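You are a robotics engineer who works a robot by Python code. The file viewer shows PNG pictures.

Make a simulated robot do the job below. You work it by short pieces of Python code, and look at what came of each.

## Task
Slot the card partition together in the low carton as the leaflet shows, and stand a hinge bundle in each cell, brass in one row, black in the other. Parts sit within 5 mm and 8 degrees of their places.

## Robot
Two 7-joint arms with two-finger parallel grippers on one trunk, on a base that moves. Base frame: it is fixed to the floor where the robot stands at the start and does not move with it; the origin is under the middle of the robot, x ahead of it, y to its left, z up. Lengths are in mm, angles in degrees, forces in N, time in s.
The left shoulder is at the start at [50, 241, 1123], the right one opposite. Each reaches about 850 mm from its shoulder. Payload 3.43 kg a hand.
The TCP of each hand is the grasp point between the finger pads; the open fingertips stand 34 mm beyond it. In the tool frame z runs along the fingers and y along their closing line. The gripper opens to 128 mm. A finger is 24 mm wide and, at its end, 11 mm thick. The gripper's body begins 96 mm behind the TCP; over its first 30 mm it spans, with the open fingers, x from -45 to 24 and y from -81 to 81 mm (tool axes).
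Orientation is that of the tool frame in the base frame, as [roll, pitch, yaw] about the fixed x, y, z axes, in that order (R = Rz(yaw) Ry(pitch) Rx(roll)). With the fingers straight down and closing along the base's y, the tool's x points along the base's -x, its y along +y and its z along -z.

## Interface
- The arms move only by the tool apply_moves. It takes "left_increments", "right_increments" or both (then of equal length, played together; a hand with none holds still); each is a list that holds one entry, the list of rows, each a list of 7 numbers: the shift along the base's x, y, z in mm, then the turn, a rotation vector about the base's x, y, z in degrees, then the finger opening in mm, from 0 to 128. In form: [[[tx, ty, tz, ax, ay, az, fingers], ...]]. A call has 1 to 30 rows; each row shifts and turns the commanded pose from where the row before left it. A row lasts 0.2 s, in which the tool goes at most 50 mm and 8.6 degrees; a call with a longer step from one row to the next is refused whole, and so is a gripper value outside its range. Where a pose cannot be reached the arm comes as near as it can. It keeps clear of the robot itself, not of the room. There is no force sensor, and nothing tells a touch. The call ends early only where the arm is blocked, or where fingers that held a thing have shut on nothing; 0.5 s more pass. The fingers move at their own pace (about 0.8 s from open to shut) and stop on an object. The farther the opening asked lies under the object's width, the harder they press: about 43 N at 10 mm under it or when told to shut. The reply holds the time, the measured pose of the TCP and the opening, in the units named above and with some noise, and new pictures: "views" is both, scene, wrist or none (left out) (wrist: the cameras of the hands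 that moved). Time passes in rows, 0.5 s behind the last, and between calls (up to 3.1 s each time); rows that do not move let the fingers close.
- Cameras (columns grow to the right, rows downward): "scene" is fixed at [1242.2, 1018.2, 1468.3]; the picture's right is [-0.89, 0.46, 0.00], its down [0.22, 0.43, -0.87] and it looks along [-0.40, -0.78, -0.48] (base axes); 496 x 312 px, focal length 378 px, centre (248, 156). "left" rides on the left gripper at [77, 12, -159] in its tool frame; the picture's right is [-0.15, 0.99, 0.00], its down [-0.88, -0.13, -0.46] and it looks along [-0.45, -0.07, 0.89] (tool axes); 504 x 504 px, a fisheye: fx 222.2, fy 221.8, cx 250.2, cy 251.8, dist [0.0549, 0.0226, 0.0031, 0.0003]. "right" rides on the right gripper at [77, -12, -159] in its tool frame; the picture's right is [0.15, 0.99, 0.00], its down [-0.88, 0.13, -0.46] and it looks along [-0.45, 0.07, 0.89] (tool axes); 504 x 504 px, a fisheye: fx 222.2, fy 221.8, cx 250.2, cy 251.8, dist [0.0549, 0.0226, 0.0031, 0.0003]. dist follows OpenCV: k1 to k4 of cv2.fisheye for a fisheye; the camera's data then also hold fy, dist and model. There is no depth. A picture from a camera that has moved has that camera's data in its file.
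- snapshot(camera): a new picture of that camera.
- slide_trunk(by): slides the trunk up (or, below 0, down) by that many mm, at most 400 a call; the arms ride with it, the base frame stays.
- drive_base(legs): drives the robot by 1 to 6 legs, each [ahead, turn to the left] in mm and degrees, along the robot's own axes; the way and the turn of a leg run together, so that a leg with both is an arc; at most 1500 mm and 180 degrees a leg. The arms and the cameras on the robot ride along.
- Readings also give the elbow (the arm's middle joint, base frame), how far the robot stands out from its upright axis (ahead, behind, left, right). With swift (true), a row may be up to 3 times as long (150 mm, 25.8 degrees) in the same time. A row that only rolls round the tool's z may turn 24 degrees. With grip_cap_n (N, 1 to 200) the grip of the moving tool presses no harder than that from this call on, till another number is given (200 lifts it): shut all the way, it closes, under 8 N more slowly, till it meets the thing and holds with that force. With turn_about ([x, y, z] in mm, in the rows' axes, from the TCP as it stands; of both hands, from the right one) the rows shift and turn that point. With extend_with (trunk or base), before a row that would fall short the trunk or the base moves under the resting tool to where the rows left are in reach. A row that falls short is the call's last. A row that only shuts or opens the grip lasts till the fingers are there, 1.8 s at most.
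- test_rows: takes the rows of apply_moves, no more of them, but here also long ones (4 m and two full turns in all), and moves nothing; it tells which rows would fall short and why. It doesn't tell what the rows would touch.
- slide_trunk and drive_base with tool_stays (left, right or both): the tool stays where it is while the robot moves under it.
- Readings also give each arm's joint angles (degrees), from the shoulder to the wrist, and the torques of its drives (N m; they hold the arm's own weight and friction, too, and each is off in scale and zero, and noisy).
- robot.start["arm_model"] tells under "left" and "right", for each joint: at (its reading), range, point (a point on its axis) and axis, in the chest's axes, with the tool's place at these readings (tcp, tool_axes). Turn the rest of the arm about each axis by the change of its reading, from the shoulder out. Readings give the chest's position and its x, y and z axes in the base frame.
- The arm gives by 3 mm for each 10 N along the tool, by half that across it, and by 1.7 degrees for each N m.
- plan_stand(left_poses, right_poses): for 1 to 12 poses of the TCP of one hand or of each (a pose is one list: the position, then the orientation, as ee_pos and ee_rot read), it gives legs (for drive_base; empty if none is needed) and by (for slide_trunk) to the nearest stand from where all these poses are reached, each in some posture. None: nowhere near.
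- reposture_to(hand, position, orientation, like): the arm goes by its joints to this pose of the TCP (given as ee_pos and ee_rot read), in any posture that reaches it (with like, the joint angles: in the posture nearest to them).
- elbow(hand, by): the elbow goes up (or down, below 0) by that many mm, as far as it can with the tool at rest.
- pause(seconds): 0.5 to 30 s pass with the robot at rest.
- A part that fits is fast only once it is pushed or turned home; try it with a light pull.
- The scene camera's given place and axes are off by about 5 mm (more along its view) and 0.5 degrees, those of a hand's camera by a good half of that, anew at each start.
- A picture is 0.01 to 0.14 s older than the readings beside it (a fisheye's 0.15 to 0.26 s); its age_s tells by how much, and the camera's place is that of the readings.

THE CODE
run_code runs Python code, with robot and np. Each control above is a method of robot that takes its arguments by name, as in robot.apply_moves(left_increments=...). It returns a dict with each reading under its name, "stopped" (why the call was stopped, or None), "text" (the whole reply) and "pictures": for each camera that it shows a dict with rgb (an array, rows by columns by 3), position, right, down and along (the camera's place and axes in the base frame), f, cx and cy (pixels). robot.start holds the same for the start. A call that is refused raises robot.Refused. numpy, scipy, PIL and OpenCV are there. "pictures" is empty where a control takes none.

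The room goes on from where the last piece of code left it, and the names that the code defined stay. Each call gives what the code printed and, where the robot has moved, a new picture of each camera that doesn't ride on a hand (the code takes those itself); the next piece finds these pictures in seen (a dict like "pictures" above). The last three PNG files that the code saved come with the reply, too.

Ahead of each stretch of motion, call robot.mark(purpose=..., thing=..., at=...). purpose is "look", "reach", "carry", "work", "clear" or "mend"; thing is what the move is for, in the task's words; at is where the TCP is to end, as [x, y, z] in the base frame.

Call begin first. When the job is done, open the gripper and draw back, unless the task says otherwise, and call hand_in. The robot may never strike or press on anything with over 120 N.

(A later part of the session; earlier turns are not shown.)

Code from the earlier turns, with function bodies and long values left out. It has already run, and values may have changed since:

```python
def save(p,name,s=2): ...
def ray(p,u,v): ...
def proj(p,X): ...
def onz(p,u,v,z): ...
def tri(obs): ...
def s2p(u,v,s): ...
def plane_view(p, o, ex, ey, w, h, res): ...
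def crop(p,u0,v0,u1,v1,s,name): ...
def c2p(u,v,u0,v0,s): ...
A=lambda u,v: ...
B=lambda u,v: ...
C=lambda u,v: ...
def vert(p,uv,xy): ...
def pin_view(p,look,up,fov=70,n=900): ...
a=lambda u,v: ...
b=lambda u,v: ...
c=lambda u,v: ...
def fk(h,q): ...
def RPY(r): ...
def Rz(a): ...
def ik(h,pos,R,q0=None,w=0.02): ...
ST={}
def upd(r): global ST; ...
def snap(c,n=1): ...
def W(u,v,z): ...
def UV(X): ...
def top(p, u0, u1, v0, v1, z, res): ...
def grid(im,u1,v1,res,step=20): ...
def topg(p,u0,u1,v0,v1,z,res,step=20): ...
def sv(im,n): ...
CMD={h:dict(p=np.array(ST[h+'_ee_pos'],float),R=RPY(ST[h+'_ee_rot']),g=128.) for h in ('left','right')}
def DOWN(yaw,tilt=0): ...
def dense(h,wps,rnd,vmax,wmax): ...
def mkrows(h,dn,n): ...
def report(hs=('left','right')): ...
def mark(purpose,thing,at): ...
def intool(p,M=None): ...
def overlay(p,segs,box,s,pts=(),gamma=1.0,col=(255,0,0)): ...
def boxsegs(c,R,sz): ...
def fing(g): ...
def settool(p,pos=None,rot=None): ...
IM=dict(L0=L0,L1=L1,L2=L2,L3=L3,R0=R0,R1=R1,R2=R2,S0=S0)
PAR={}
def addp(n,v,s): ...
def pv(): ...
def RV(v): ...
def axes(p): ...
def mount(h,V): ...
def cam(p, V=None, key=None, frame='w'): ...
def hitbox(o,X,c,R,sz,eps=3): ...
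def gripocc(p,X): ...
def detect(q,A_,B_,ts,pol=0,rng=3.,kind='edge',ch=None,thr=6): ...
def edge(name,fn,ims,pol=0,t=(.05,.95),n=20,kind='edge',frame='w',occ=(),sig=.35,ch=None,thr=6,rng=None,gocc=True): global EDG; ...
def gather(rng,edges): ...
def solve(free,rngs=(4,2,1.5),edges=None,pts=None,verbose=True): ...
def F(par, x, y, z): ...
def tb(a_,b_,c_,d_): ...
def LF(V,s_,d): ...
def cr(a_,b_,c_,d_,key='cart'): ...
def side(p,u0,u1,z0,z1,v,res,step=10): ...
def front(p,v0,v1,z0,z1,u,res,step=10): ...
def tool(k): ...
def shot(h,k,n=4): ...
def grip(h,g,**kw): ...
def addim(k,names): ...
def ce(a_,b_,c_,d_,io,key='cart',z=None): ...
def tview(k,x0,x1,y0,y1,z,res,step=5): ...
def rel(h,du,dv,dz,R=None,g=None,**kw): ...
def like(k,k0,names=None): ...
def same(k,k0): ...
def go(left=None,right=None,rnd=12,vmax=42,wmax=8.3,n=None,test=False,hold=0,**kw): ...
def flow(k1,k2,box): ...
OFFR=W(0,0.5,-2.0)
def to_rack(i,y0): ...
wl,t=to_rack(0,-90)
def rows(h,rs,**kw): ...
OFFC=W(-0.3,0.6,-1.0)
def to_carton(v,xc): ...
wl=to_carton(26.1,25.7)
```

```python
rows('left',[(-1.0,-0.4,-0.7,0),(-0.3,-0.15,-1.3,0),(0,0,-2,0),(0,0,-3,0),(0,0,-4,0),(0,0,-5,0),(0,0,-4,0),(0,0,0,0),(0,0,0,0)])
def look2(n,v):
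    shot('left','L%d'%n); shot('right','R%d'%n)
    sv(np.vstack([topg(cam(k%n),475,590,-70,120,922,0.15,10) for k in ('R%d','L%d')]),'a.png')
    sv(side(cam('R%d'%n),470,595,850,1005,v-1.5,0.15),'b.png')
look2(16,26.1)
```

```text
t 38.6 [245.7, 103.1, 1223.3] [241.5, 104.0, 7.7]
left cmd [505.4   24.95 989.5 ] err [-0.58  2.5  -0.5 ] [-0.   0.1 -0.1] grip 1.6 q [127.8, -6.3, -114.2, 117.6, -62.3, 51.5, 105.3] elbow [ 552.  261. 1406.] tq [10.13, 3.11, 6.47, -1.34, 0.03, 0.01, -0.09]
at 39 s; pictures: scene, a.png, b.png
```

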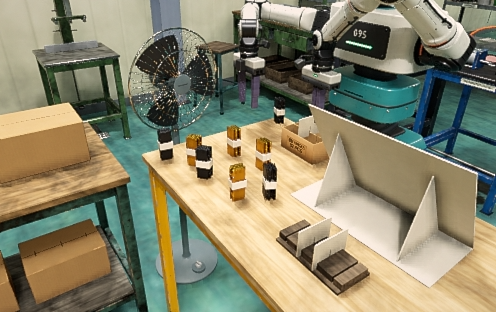

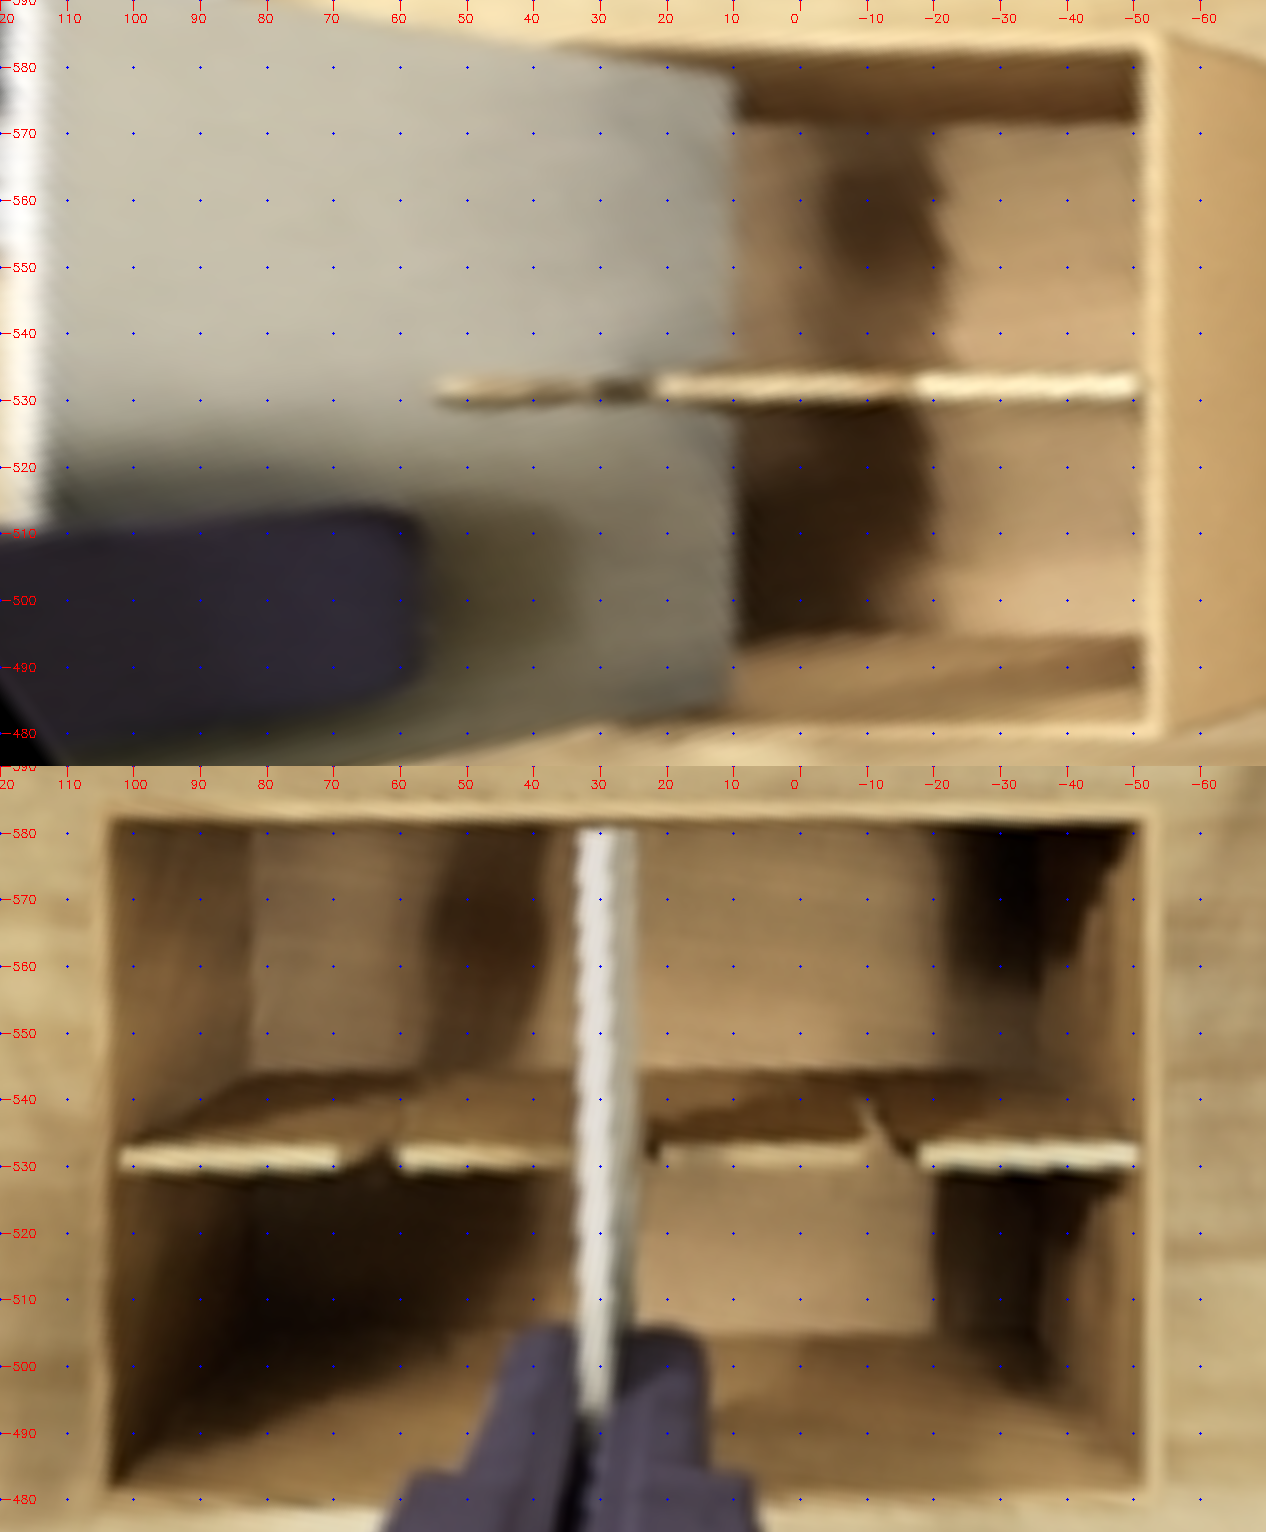

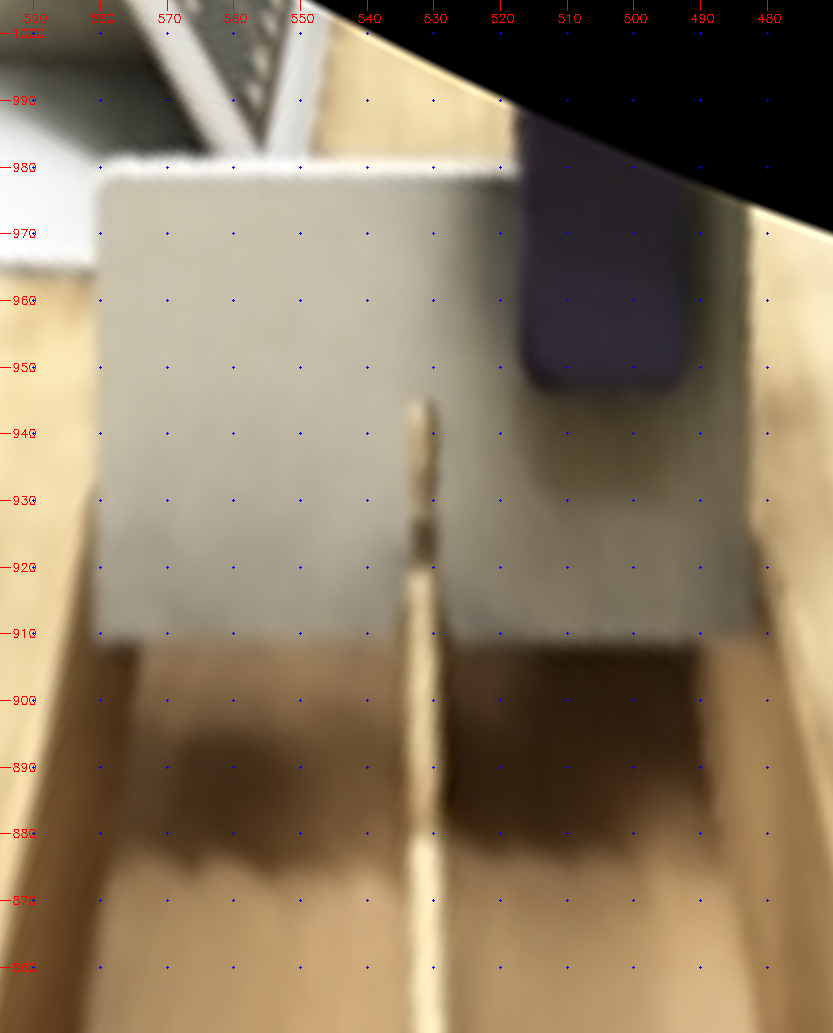

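```python
rows('left',[(0.3,-0.5,-4,0),(0.1,-0.2,-7,0),(0,-0.1,-7,0),(0,0,-6,0),(0,0,-6,0),(0,0,-7,0),(0,0,-8,0),(0,0,-7,0),(0,0,-4,0),(0,0,-2,0),(0,0,0,0)])
look2(17,26.1)
```

```text
t 40.9 [245.5, 103.1, 1223.4] [241.5, 104.0, 7.7]
left cmd [505.8   24.15 931.5 ] err [-0.72  0.54  0.6 ] [-0.1  0.1 -0.1] grip 1.6 q [123.4, -12.1, -121.5, 116.4, -69.4, 44.1, 109.8] elbow [ 560.  232. 1378.] tq [8.82, 2.55, 4.78, -0.37, 0.23, -0.11, -0.14]
at 41 s; pictures: scene, a.png, b.png
```

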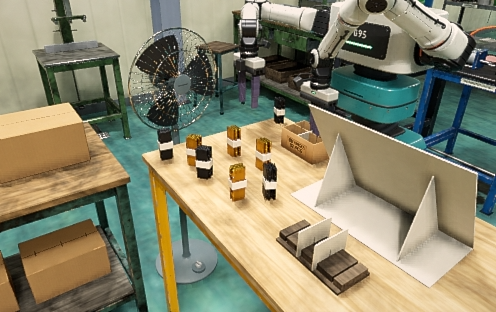

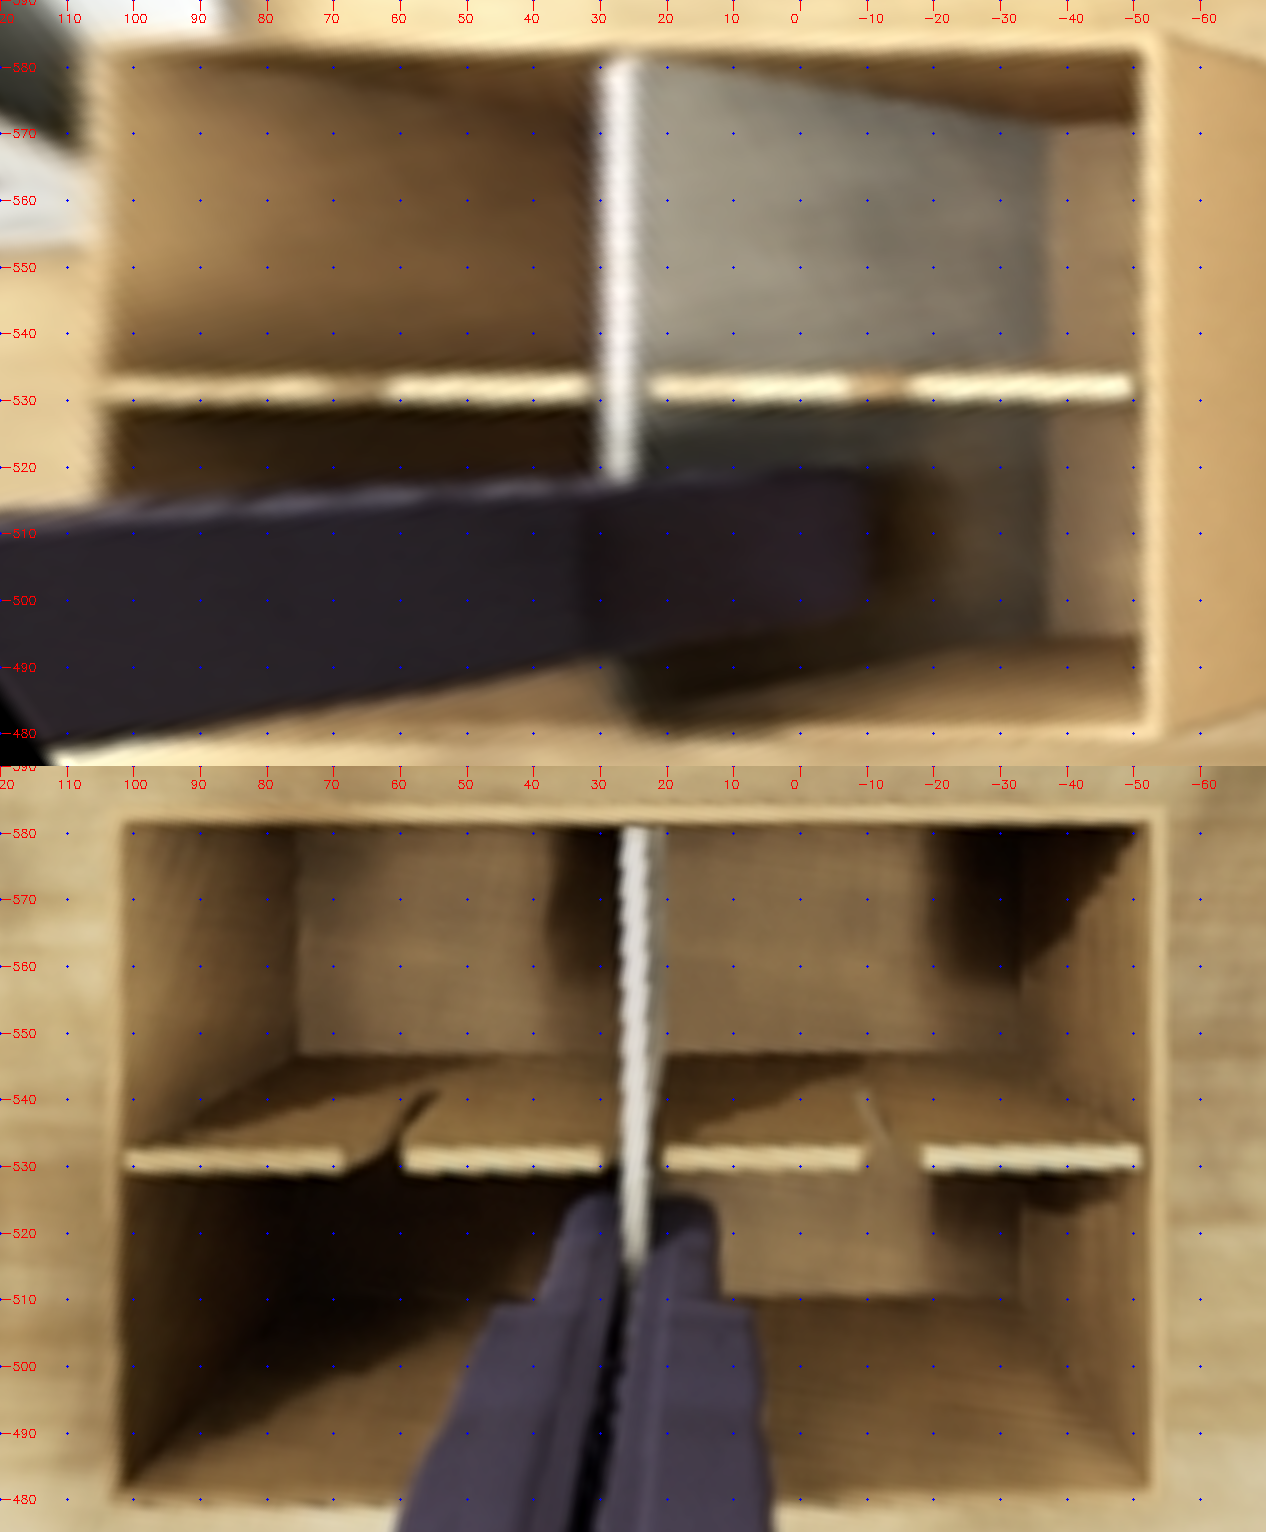

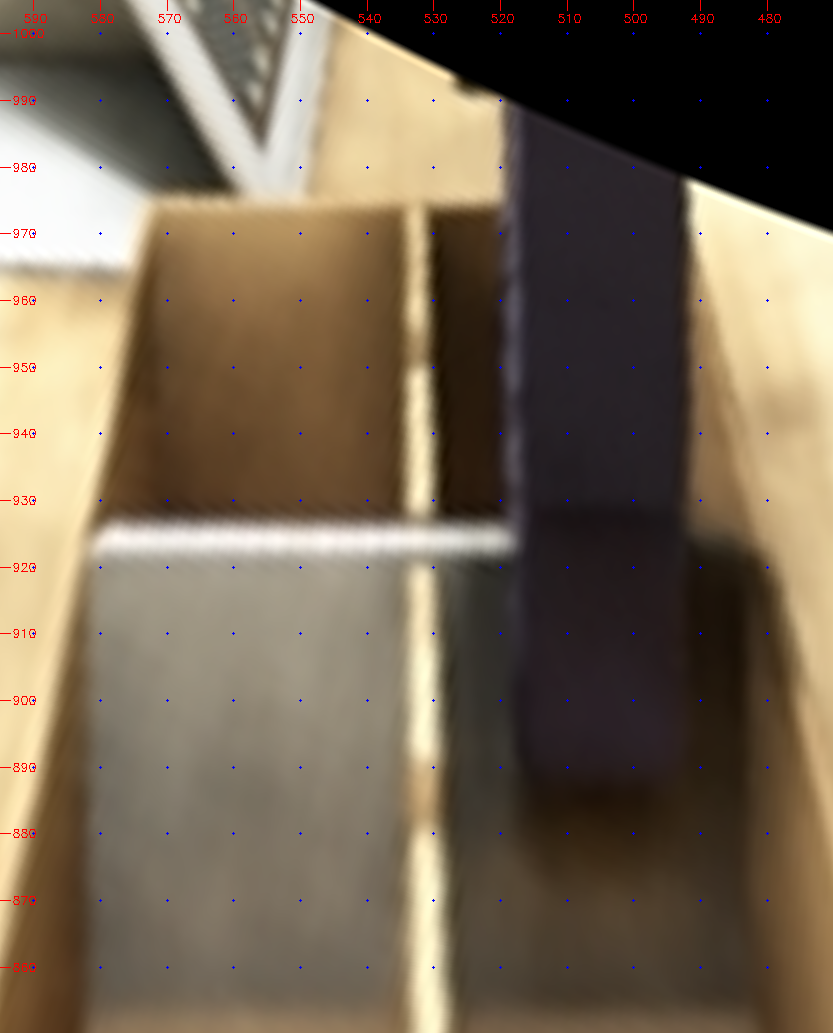

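```python
mark('work','cross strip',W(506,26,932))
rows('left',[(0,0,-2,0),(0,0,-1.2,0),(0,0,0,0)])
rows('left',[(0,0,3,0),(0,0,3,0),(0,0,1.7,0),(0,0,0,0)])
look2(18,26.1)
for n,bx in dict(carton=(385,125,435,150),longstrip=(426,178,446,197),k4=(245,35,320,105)).items(): print(n,flow('R17','R18',bx))
for n,X in dict(cross=W(565,26,922)).items():
    u,v=proj(cam('R17'),X).round().astype(int); print(n,flow('R17','R18',(u-7,v-9,u+7,v+9)))
for n,X in dict(longl=W(532,66,922),longr=W(532,-13,922),cartl=W(583,104,922),cartr=W(583,-52,922)).items():
    u,v=proj(cam('L17'),X).round().astype(int); print(n,flow('L17','L18',(u-12,v-8,u+12,v+8)))
```

```text
t 41.7 [245.2, 103.3, 1223.6] [241.5, 104.0, 7.7]
left cmd [505.8   24.15 928.3 ] err [-0.76  0.24  3.7 ] [ 0.1  0.1 -0.1] grip 1.6 q [121.3, -11.1, -120.4, 116.3, -71.4, 46.4, 110.9] elbow [ 568.  238. 1371.] tq [7.77, 2.09, 4.03, -0.63, -0.29, -0.27, -0.11]
t 42.5 [245.7, 103.1, 1223.4] [241.5, 104.0, 7.7]
left cmd [505.8   24.15 936.  ] err [-1.02  1.39 -0.4 ] [-0.   0.2 -0.1] grip 1.6 q [121.7, -10.5, -119.9, 116.8, -71.1, 46.6, 110.8] elbow [ 565.  241. 1372.] tq [10.28, 2.88, 6.93, -0.69, 0.12, 0.13, -0.08]
carton (1.0, array([-0.11, -0.  ]))
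longstrip (1.0, array([-0.14,  0.05]))
k4 (1.0, array([-0.  ,  0.05]))
cross (1.0, array([0.45, 0.19]))
longl (0.99, array([ 0.07, -0.73]))
longr (0.99, array([-0.37, -0.74]))
cartl (1.0, array([ 0.6 , -0.25]))
cartr (1.0, array([-0.77, -0.02]))
at 43 s; pictures: scene, a.png, b.png
```

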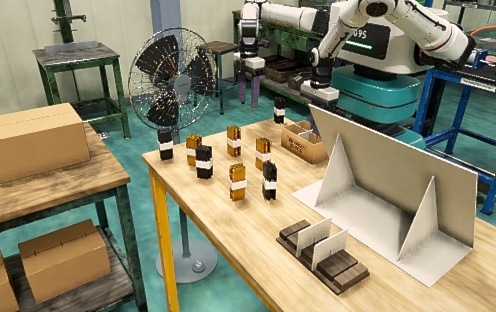

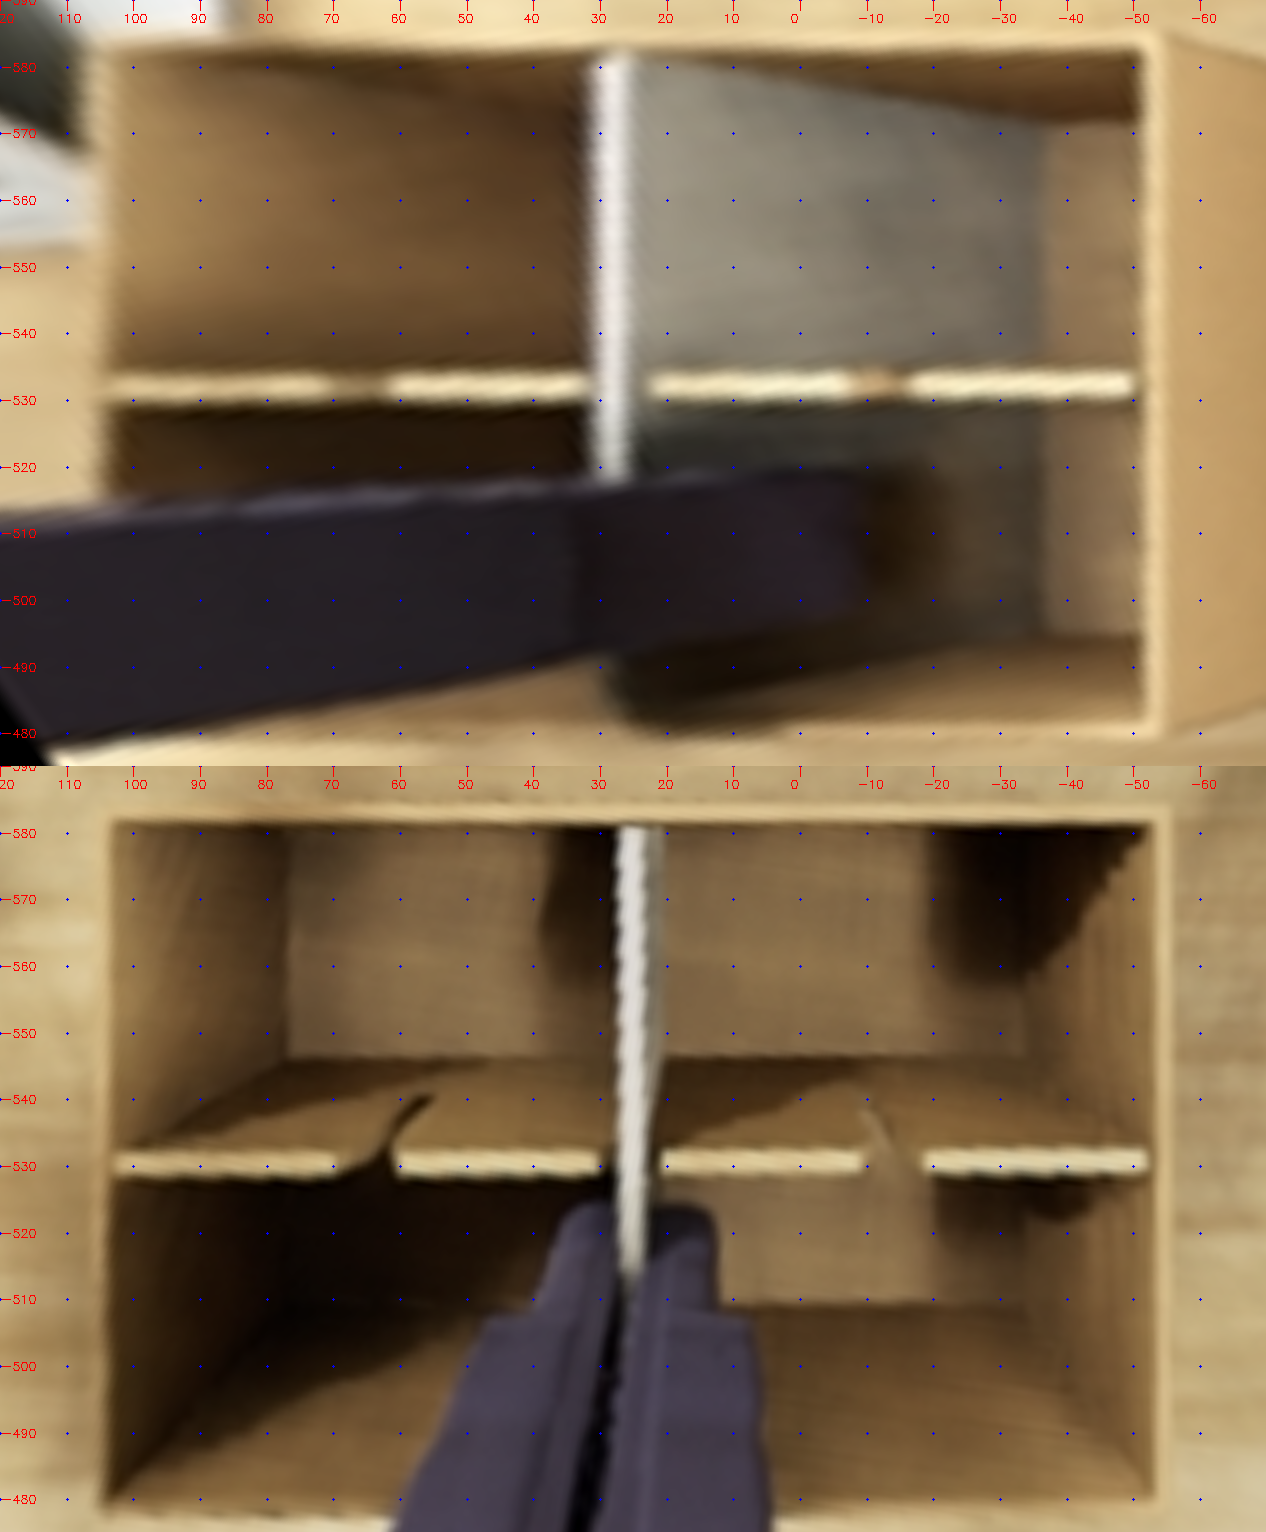

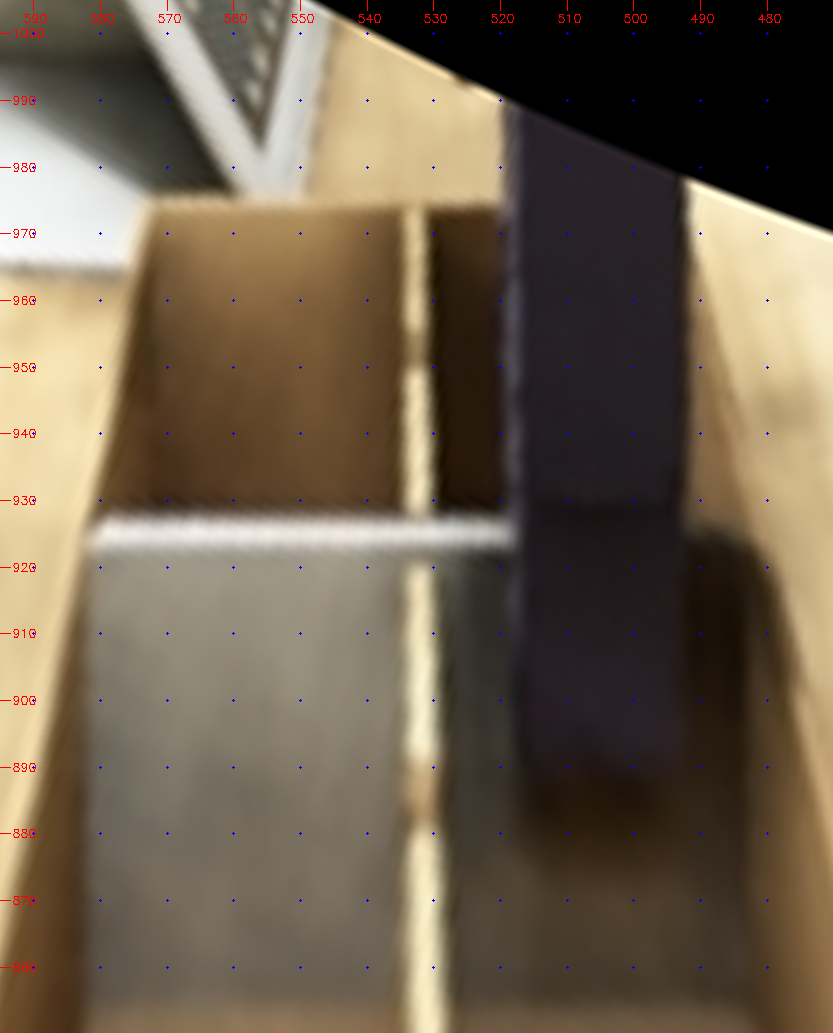

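```python
rows('left',[(0,0,-2.5,0),(0,0,-1.3,0)])
mark('clear','cross strip',W(506,26,1015))
grip('left',18)
OFFR=W(0,-2.8,0)
def to_rack(i):
    s=PAR['s%d'%i][0]; t=W(s[0]-25,s[1]-0.2,936.5)-OFFR; c0=CMD['left']['p']
    return [(c0+[0,0,80],None,20),(W(650,60,1050),DOWN(0.1)),(W(795,160,1052),DOWN(0.1)),(t+W(0,-40,100),DOWN(0.1)),(t+W(0,0,68),DOWN(0.1)),(t,DOWN(0.1),20)],t
wl,t=to_rack(1)
mark('reach','cross strip',t+OFFR)
go(left=wl,rnd=14,hold=1)
shot('left','L19'); shot('right','R19'); like('L19','L14'); solve(['L19'],(2,1.5),verbose=False); print(UV(tool('L19')[0]))
sv(topg(cam('R19'),475,590,-70,120,922,0.15,10),'a.png')
sv(tview('L19',-30,90,-30,30,10.5,0.1),'b.png')
```

```text
t 43.2 [245.7, 103.1, 1223.5] [241.5, 104.0, 7.7]
left cmd [505.8   24.15 932.2 ] err [-0.49  1.62  1.1 ] [-0.   0.2 -0.1] grip 1.6 q [121.3, -10.9, -120.4, 116.4, -71.5, 46.4, 110.8] elbow [ 569.  236. 1373.] tq [10.03, 2.71, 6.14, -0.56, 0.17, 0.01, -0.15]
t 43.8
left cmd [505.8   24.15 932.2 ] err [-0.49  1.62  1.1 ] [-0.   0.2 -0.1] grip 17.9 q [121.3, -10.9, -120.4, 116.4, -71.5, 46.4, 110.8] elbow [ 569.  236. 1373.] tq [10.26, 3.1, 6.19, -0.95, 0.09, 0.01, -0.04]
t 48.1 rows 20 chest [245.7, 103.2, 1223.6]
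left cmd [829.55 399.51 936.5 ] err [ 1.13  2.85 -1.  ] [-0.1  0.1 -0.1] grip 17.9 q [101.9, 36.9, -124.1, 64.7, -68.9, 70.7, 21.0] elbow [ 559.  486. 1263.] tq [17.05, -0.71, 7.27, -1.24, -0.02, -0.08, -0.03]
L19 [ 1.01 -1.34  2.3   0.16  0.01  0.01] +- [0.14 0.19 0.37 0.05 0.05 0.04]
[831.29 400.94 937.92]
at 48 s; pictures: scene, a.png, b.png
```

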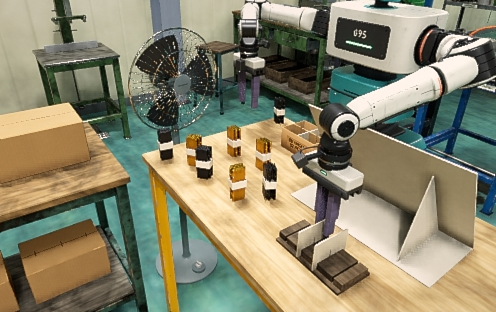

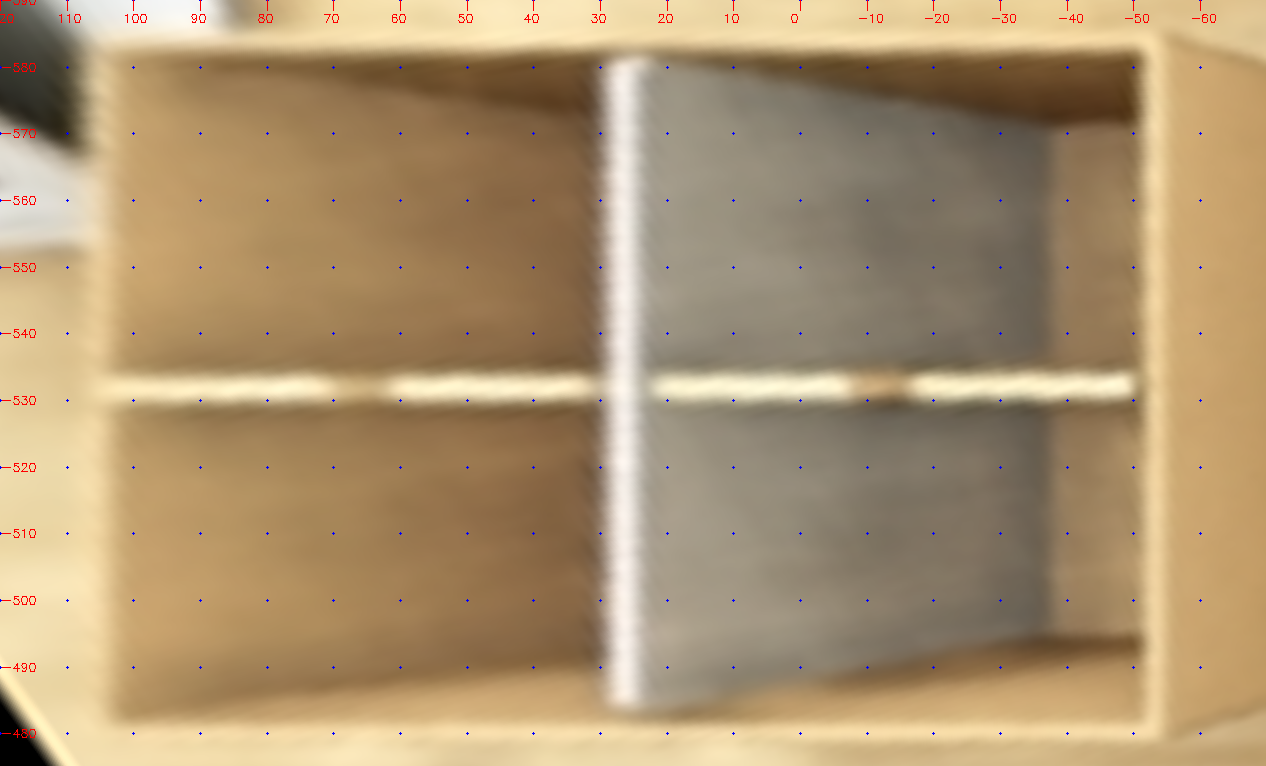

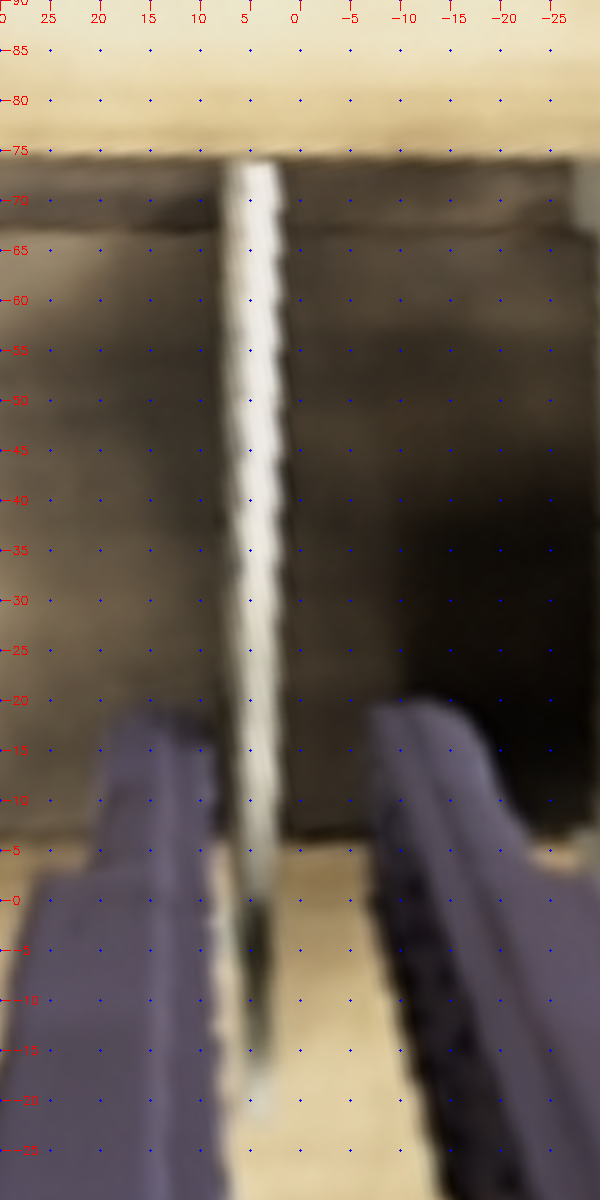

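```python
rows('left',[(-1.0,-4.1,0,14),(0,0,0,14),(0,0,0,0)])
shot('left','L20'); im20=tview('L20',-30,90,-30,30,10.5,0.1)
assert 1<ST['left_gripper_width']<3.5
OFFC=W(0.6,1.6,-1.0)
wl=to_carton(65.2,25.6)
mark('carry','cross strip',W(506.4,65.2,933))
go(left=wl,rnd=16,hold=2)
look2(21,65.8)
sv(np.hstack([im20,tview('L21',-30,90,-30,30,10.5,0.1)]),'c.png')
```

```text
t 49.0 [245.7, 103.1, 1223.6] [241.5, 104.0, 7.7]
left cmd [828.55 395.41 936.5 ] err [1.37 4.93 0.1 ] [0.1 0.1 0.1] grip 1.7 q [102.0, 36.8, -124.1, 65.4, -69.1, 70.6, 21.7] elbow [ 560.  487. 1265.] tq [15.84, -1.05, 7.61, -1.33, 0.19, 0.03, -0.11]
t 53.3 rows 21 chest [245.7, 103.1, 1223.4]
left cmd [ 505.9   63.6 1009.5] err [-0.73  2.51 -2.  ] [-0.   0.2  0. ] grip 1.8 q [129.1, 2.8, -112.9, 124.8, -63.4, 54.3, 104.7] elbow [ 550.  310. 1413.] tq [9.21, 2.62, 6.68, -1.3, 0.16, 0.11, -0.05]
at 53 s; pictures: scene, a.png, b.png, c.png
```

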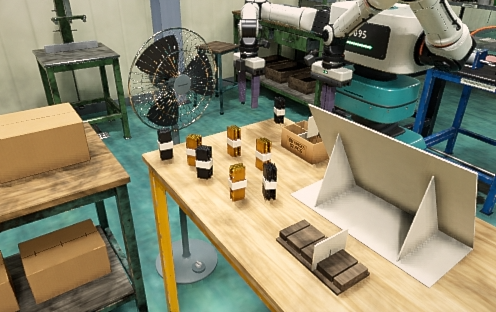

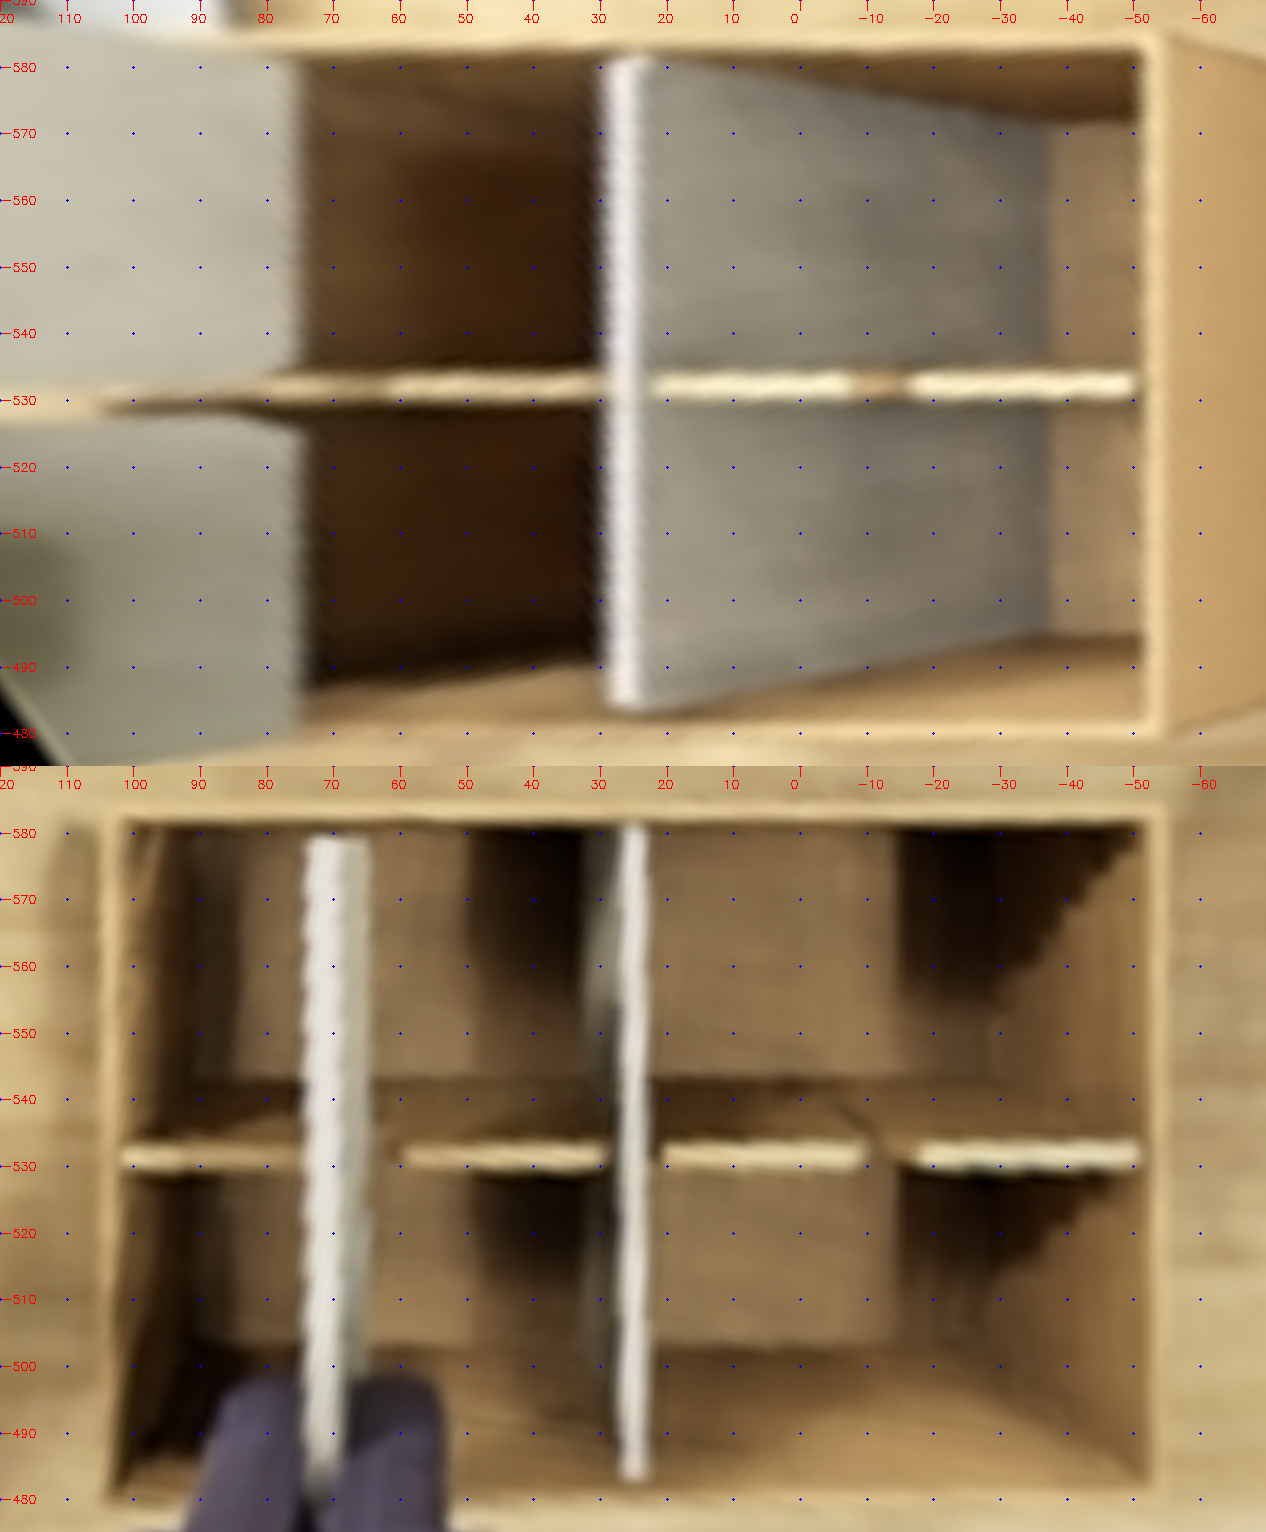

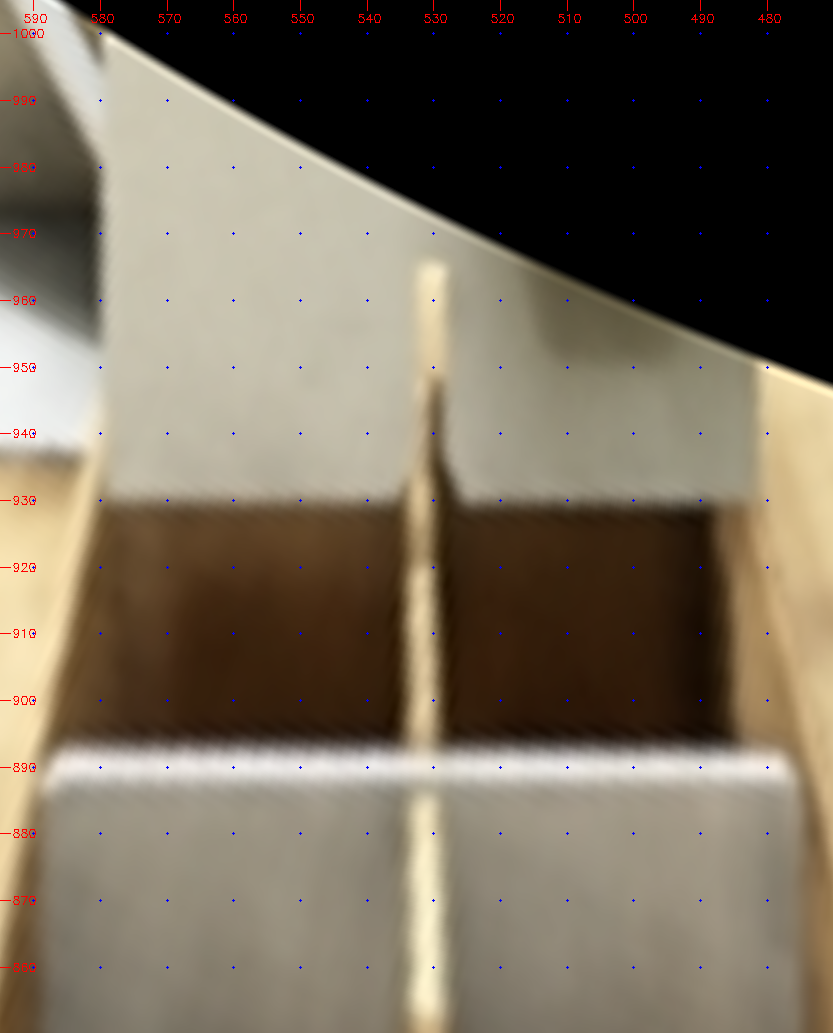

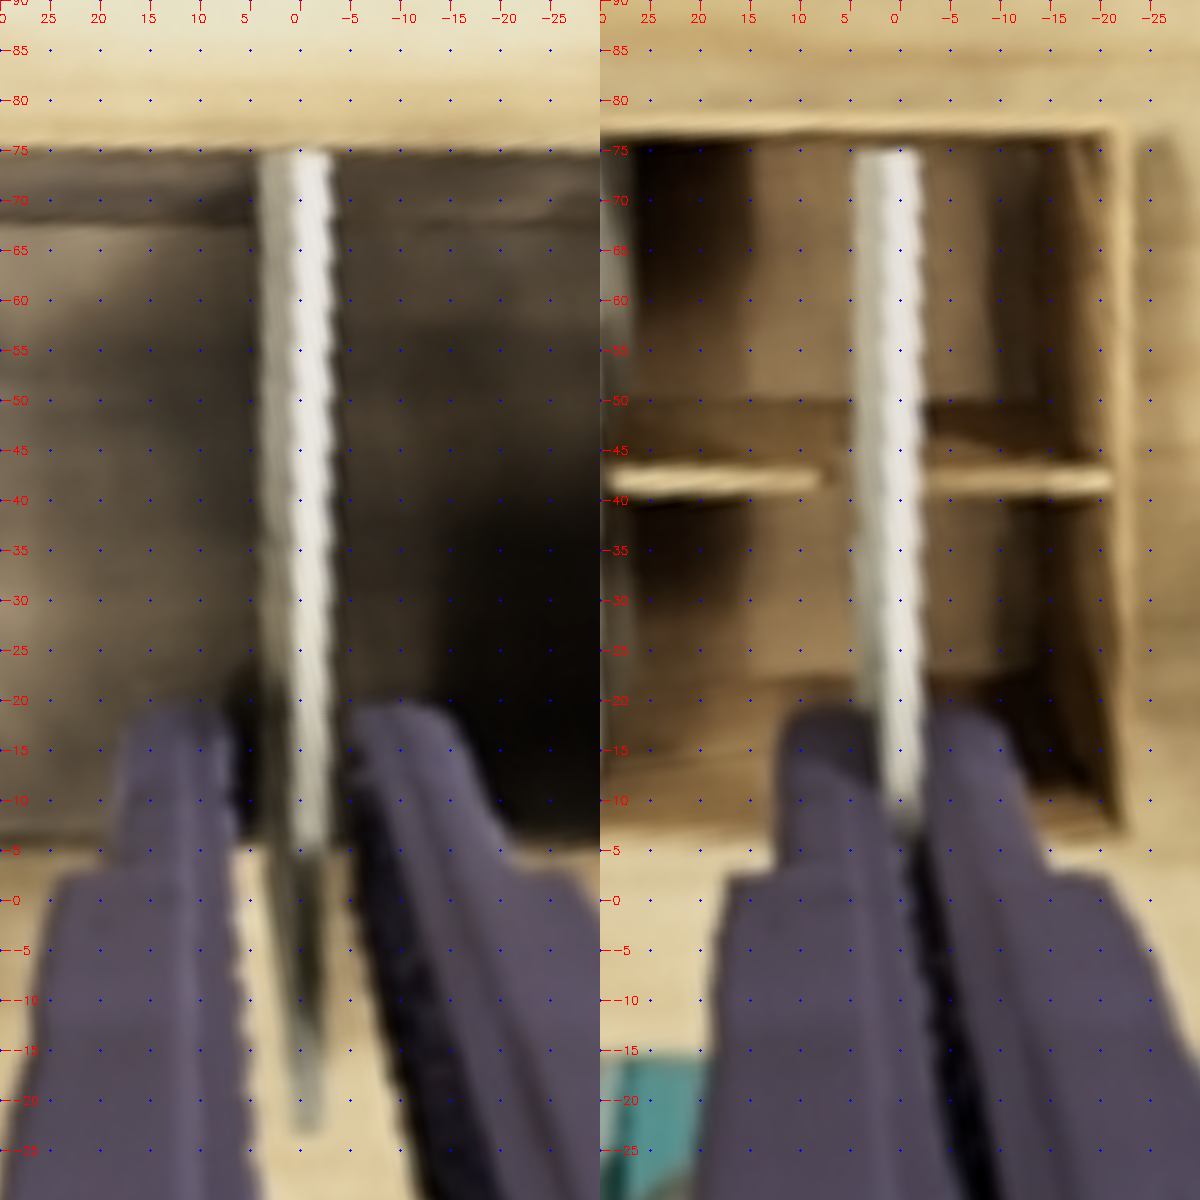

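```python
def enter(du,dv): rows('left',[(du*.75,dv*.75,-0.7,0),(du*.25,dv*.25,-1.3,0),(0,0,-2,0),(0,0,-3,0),(0,0,-4,0),(0,0,-5,0),(0,0,-4,0),(0,0,0,0),(0,0,0,0)])
enter(1.75,-2.0)
look2(22,65.8)
```

```text
t 55.3 [245.2, 103.5, 1223.5] [241.5, 104.0, 7.7]
left cmd [507.65  61.6  989.5 ] err [ 1.04  1.24 -1.3 ] [ 0.1  0.2 -0. ] grip 1.8 q [127.9, 0.3, -116.2, 123.8, -65.5, 51.0, 105.2] elbow [ 554.  298. 1407.] tq [10.31, 2.28, 6.13, -0.93, -0.08, -0.09, -0.03]
at 55 s; pictures: scene, a.png, b.png
```

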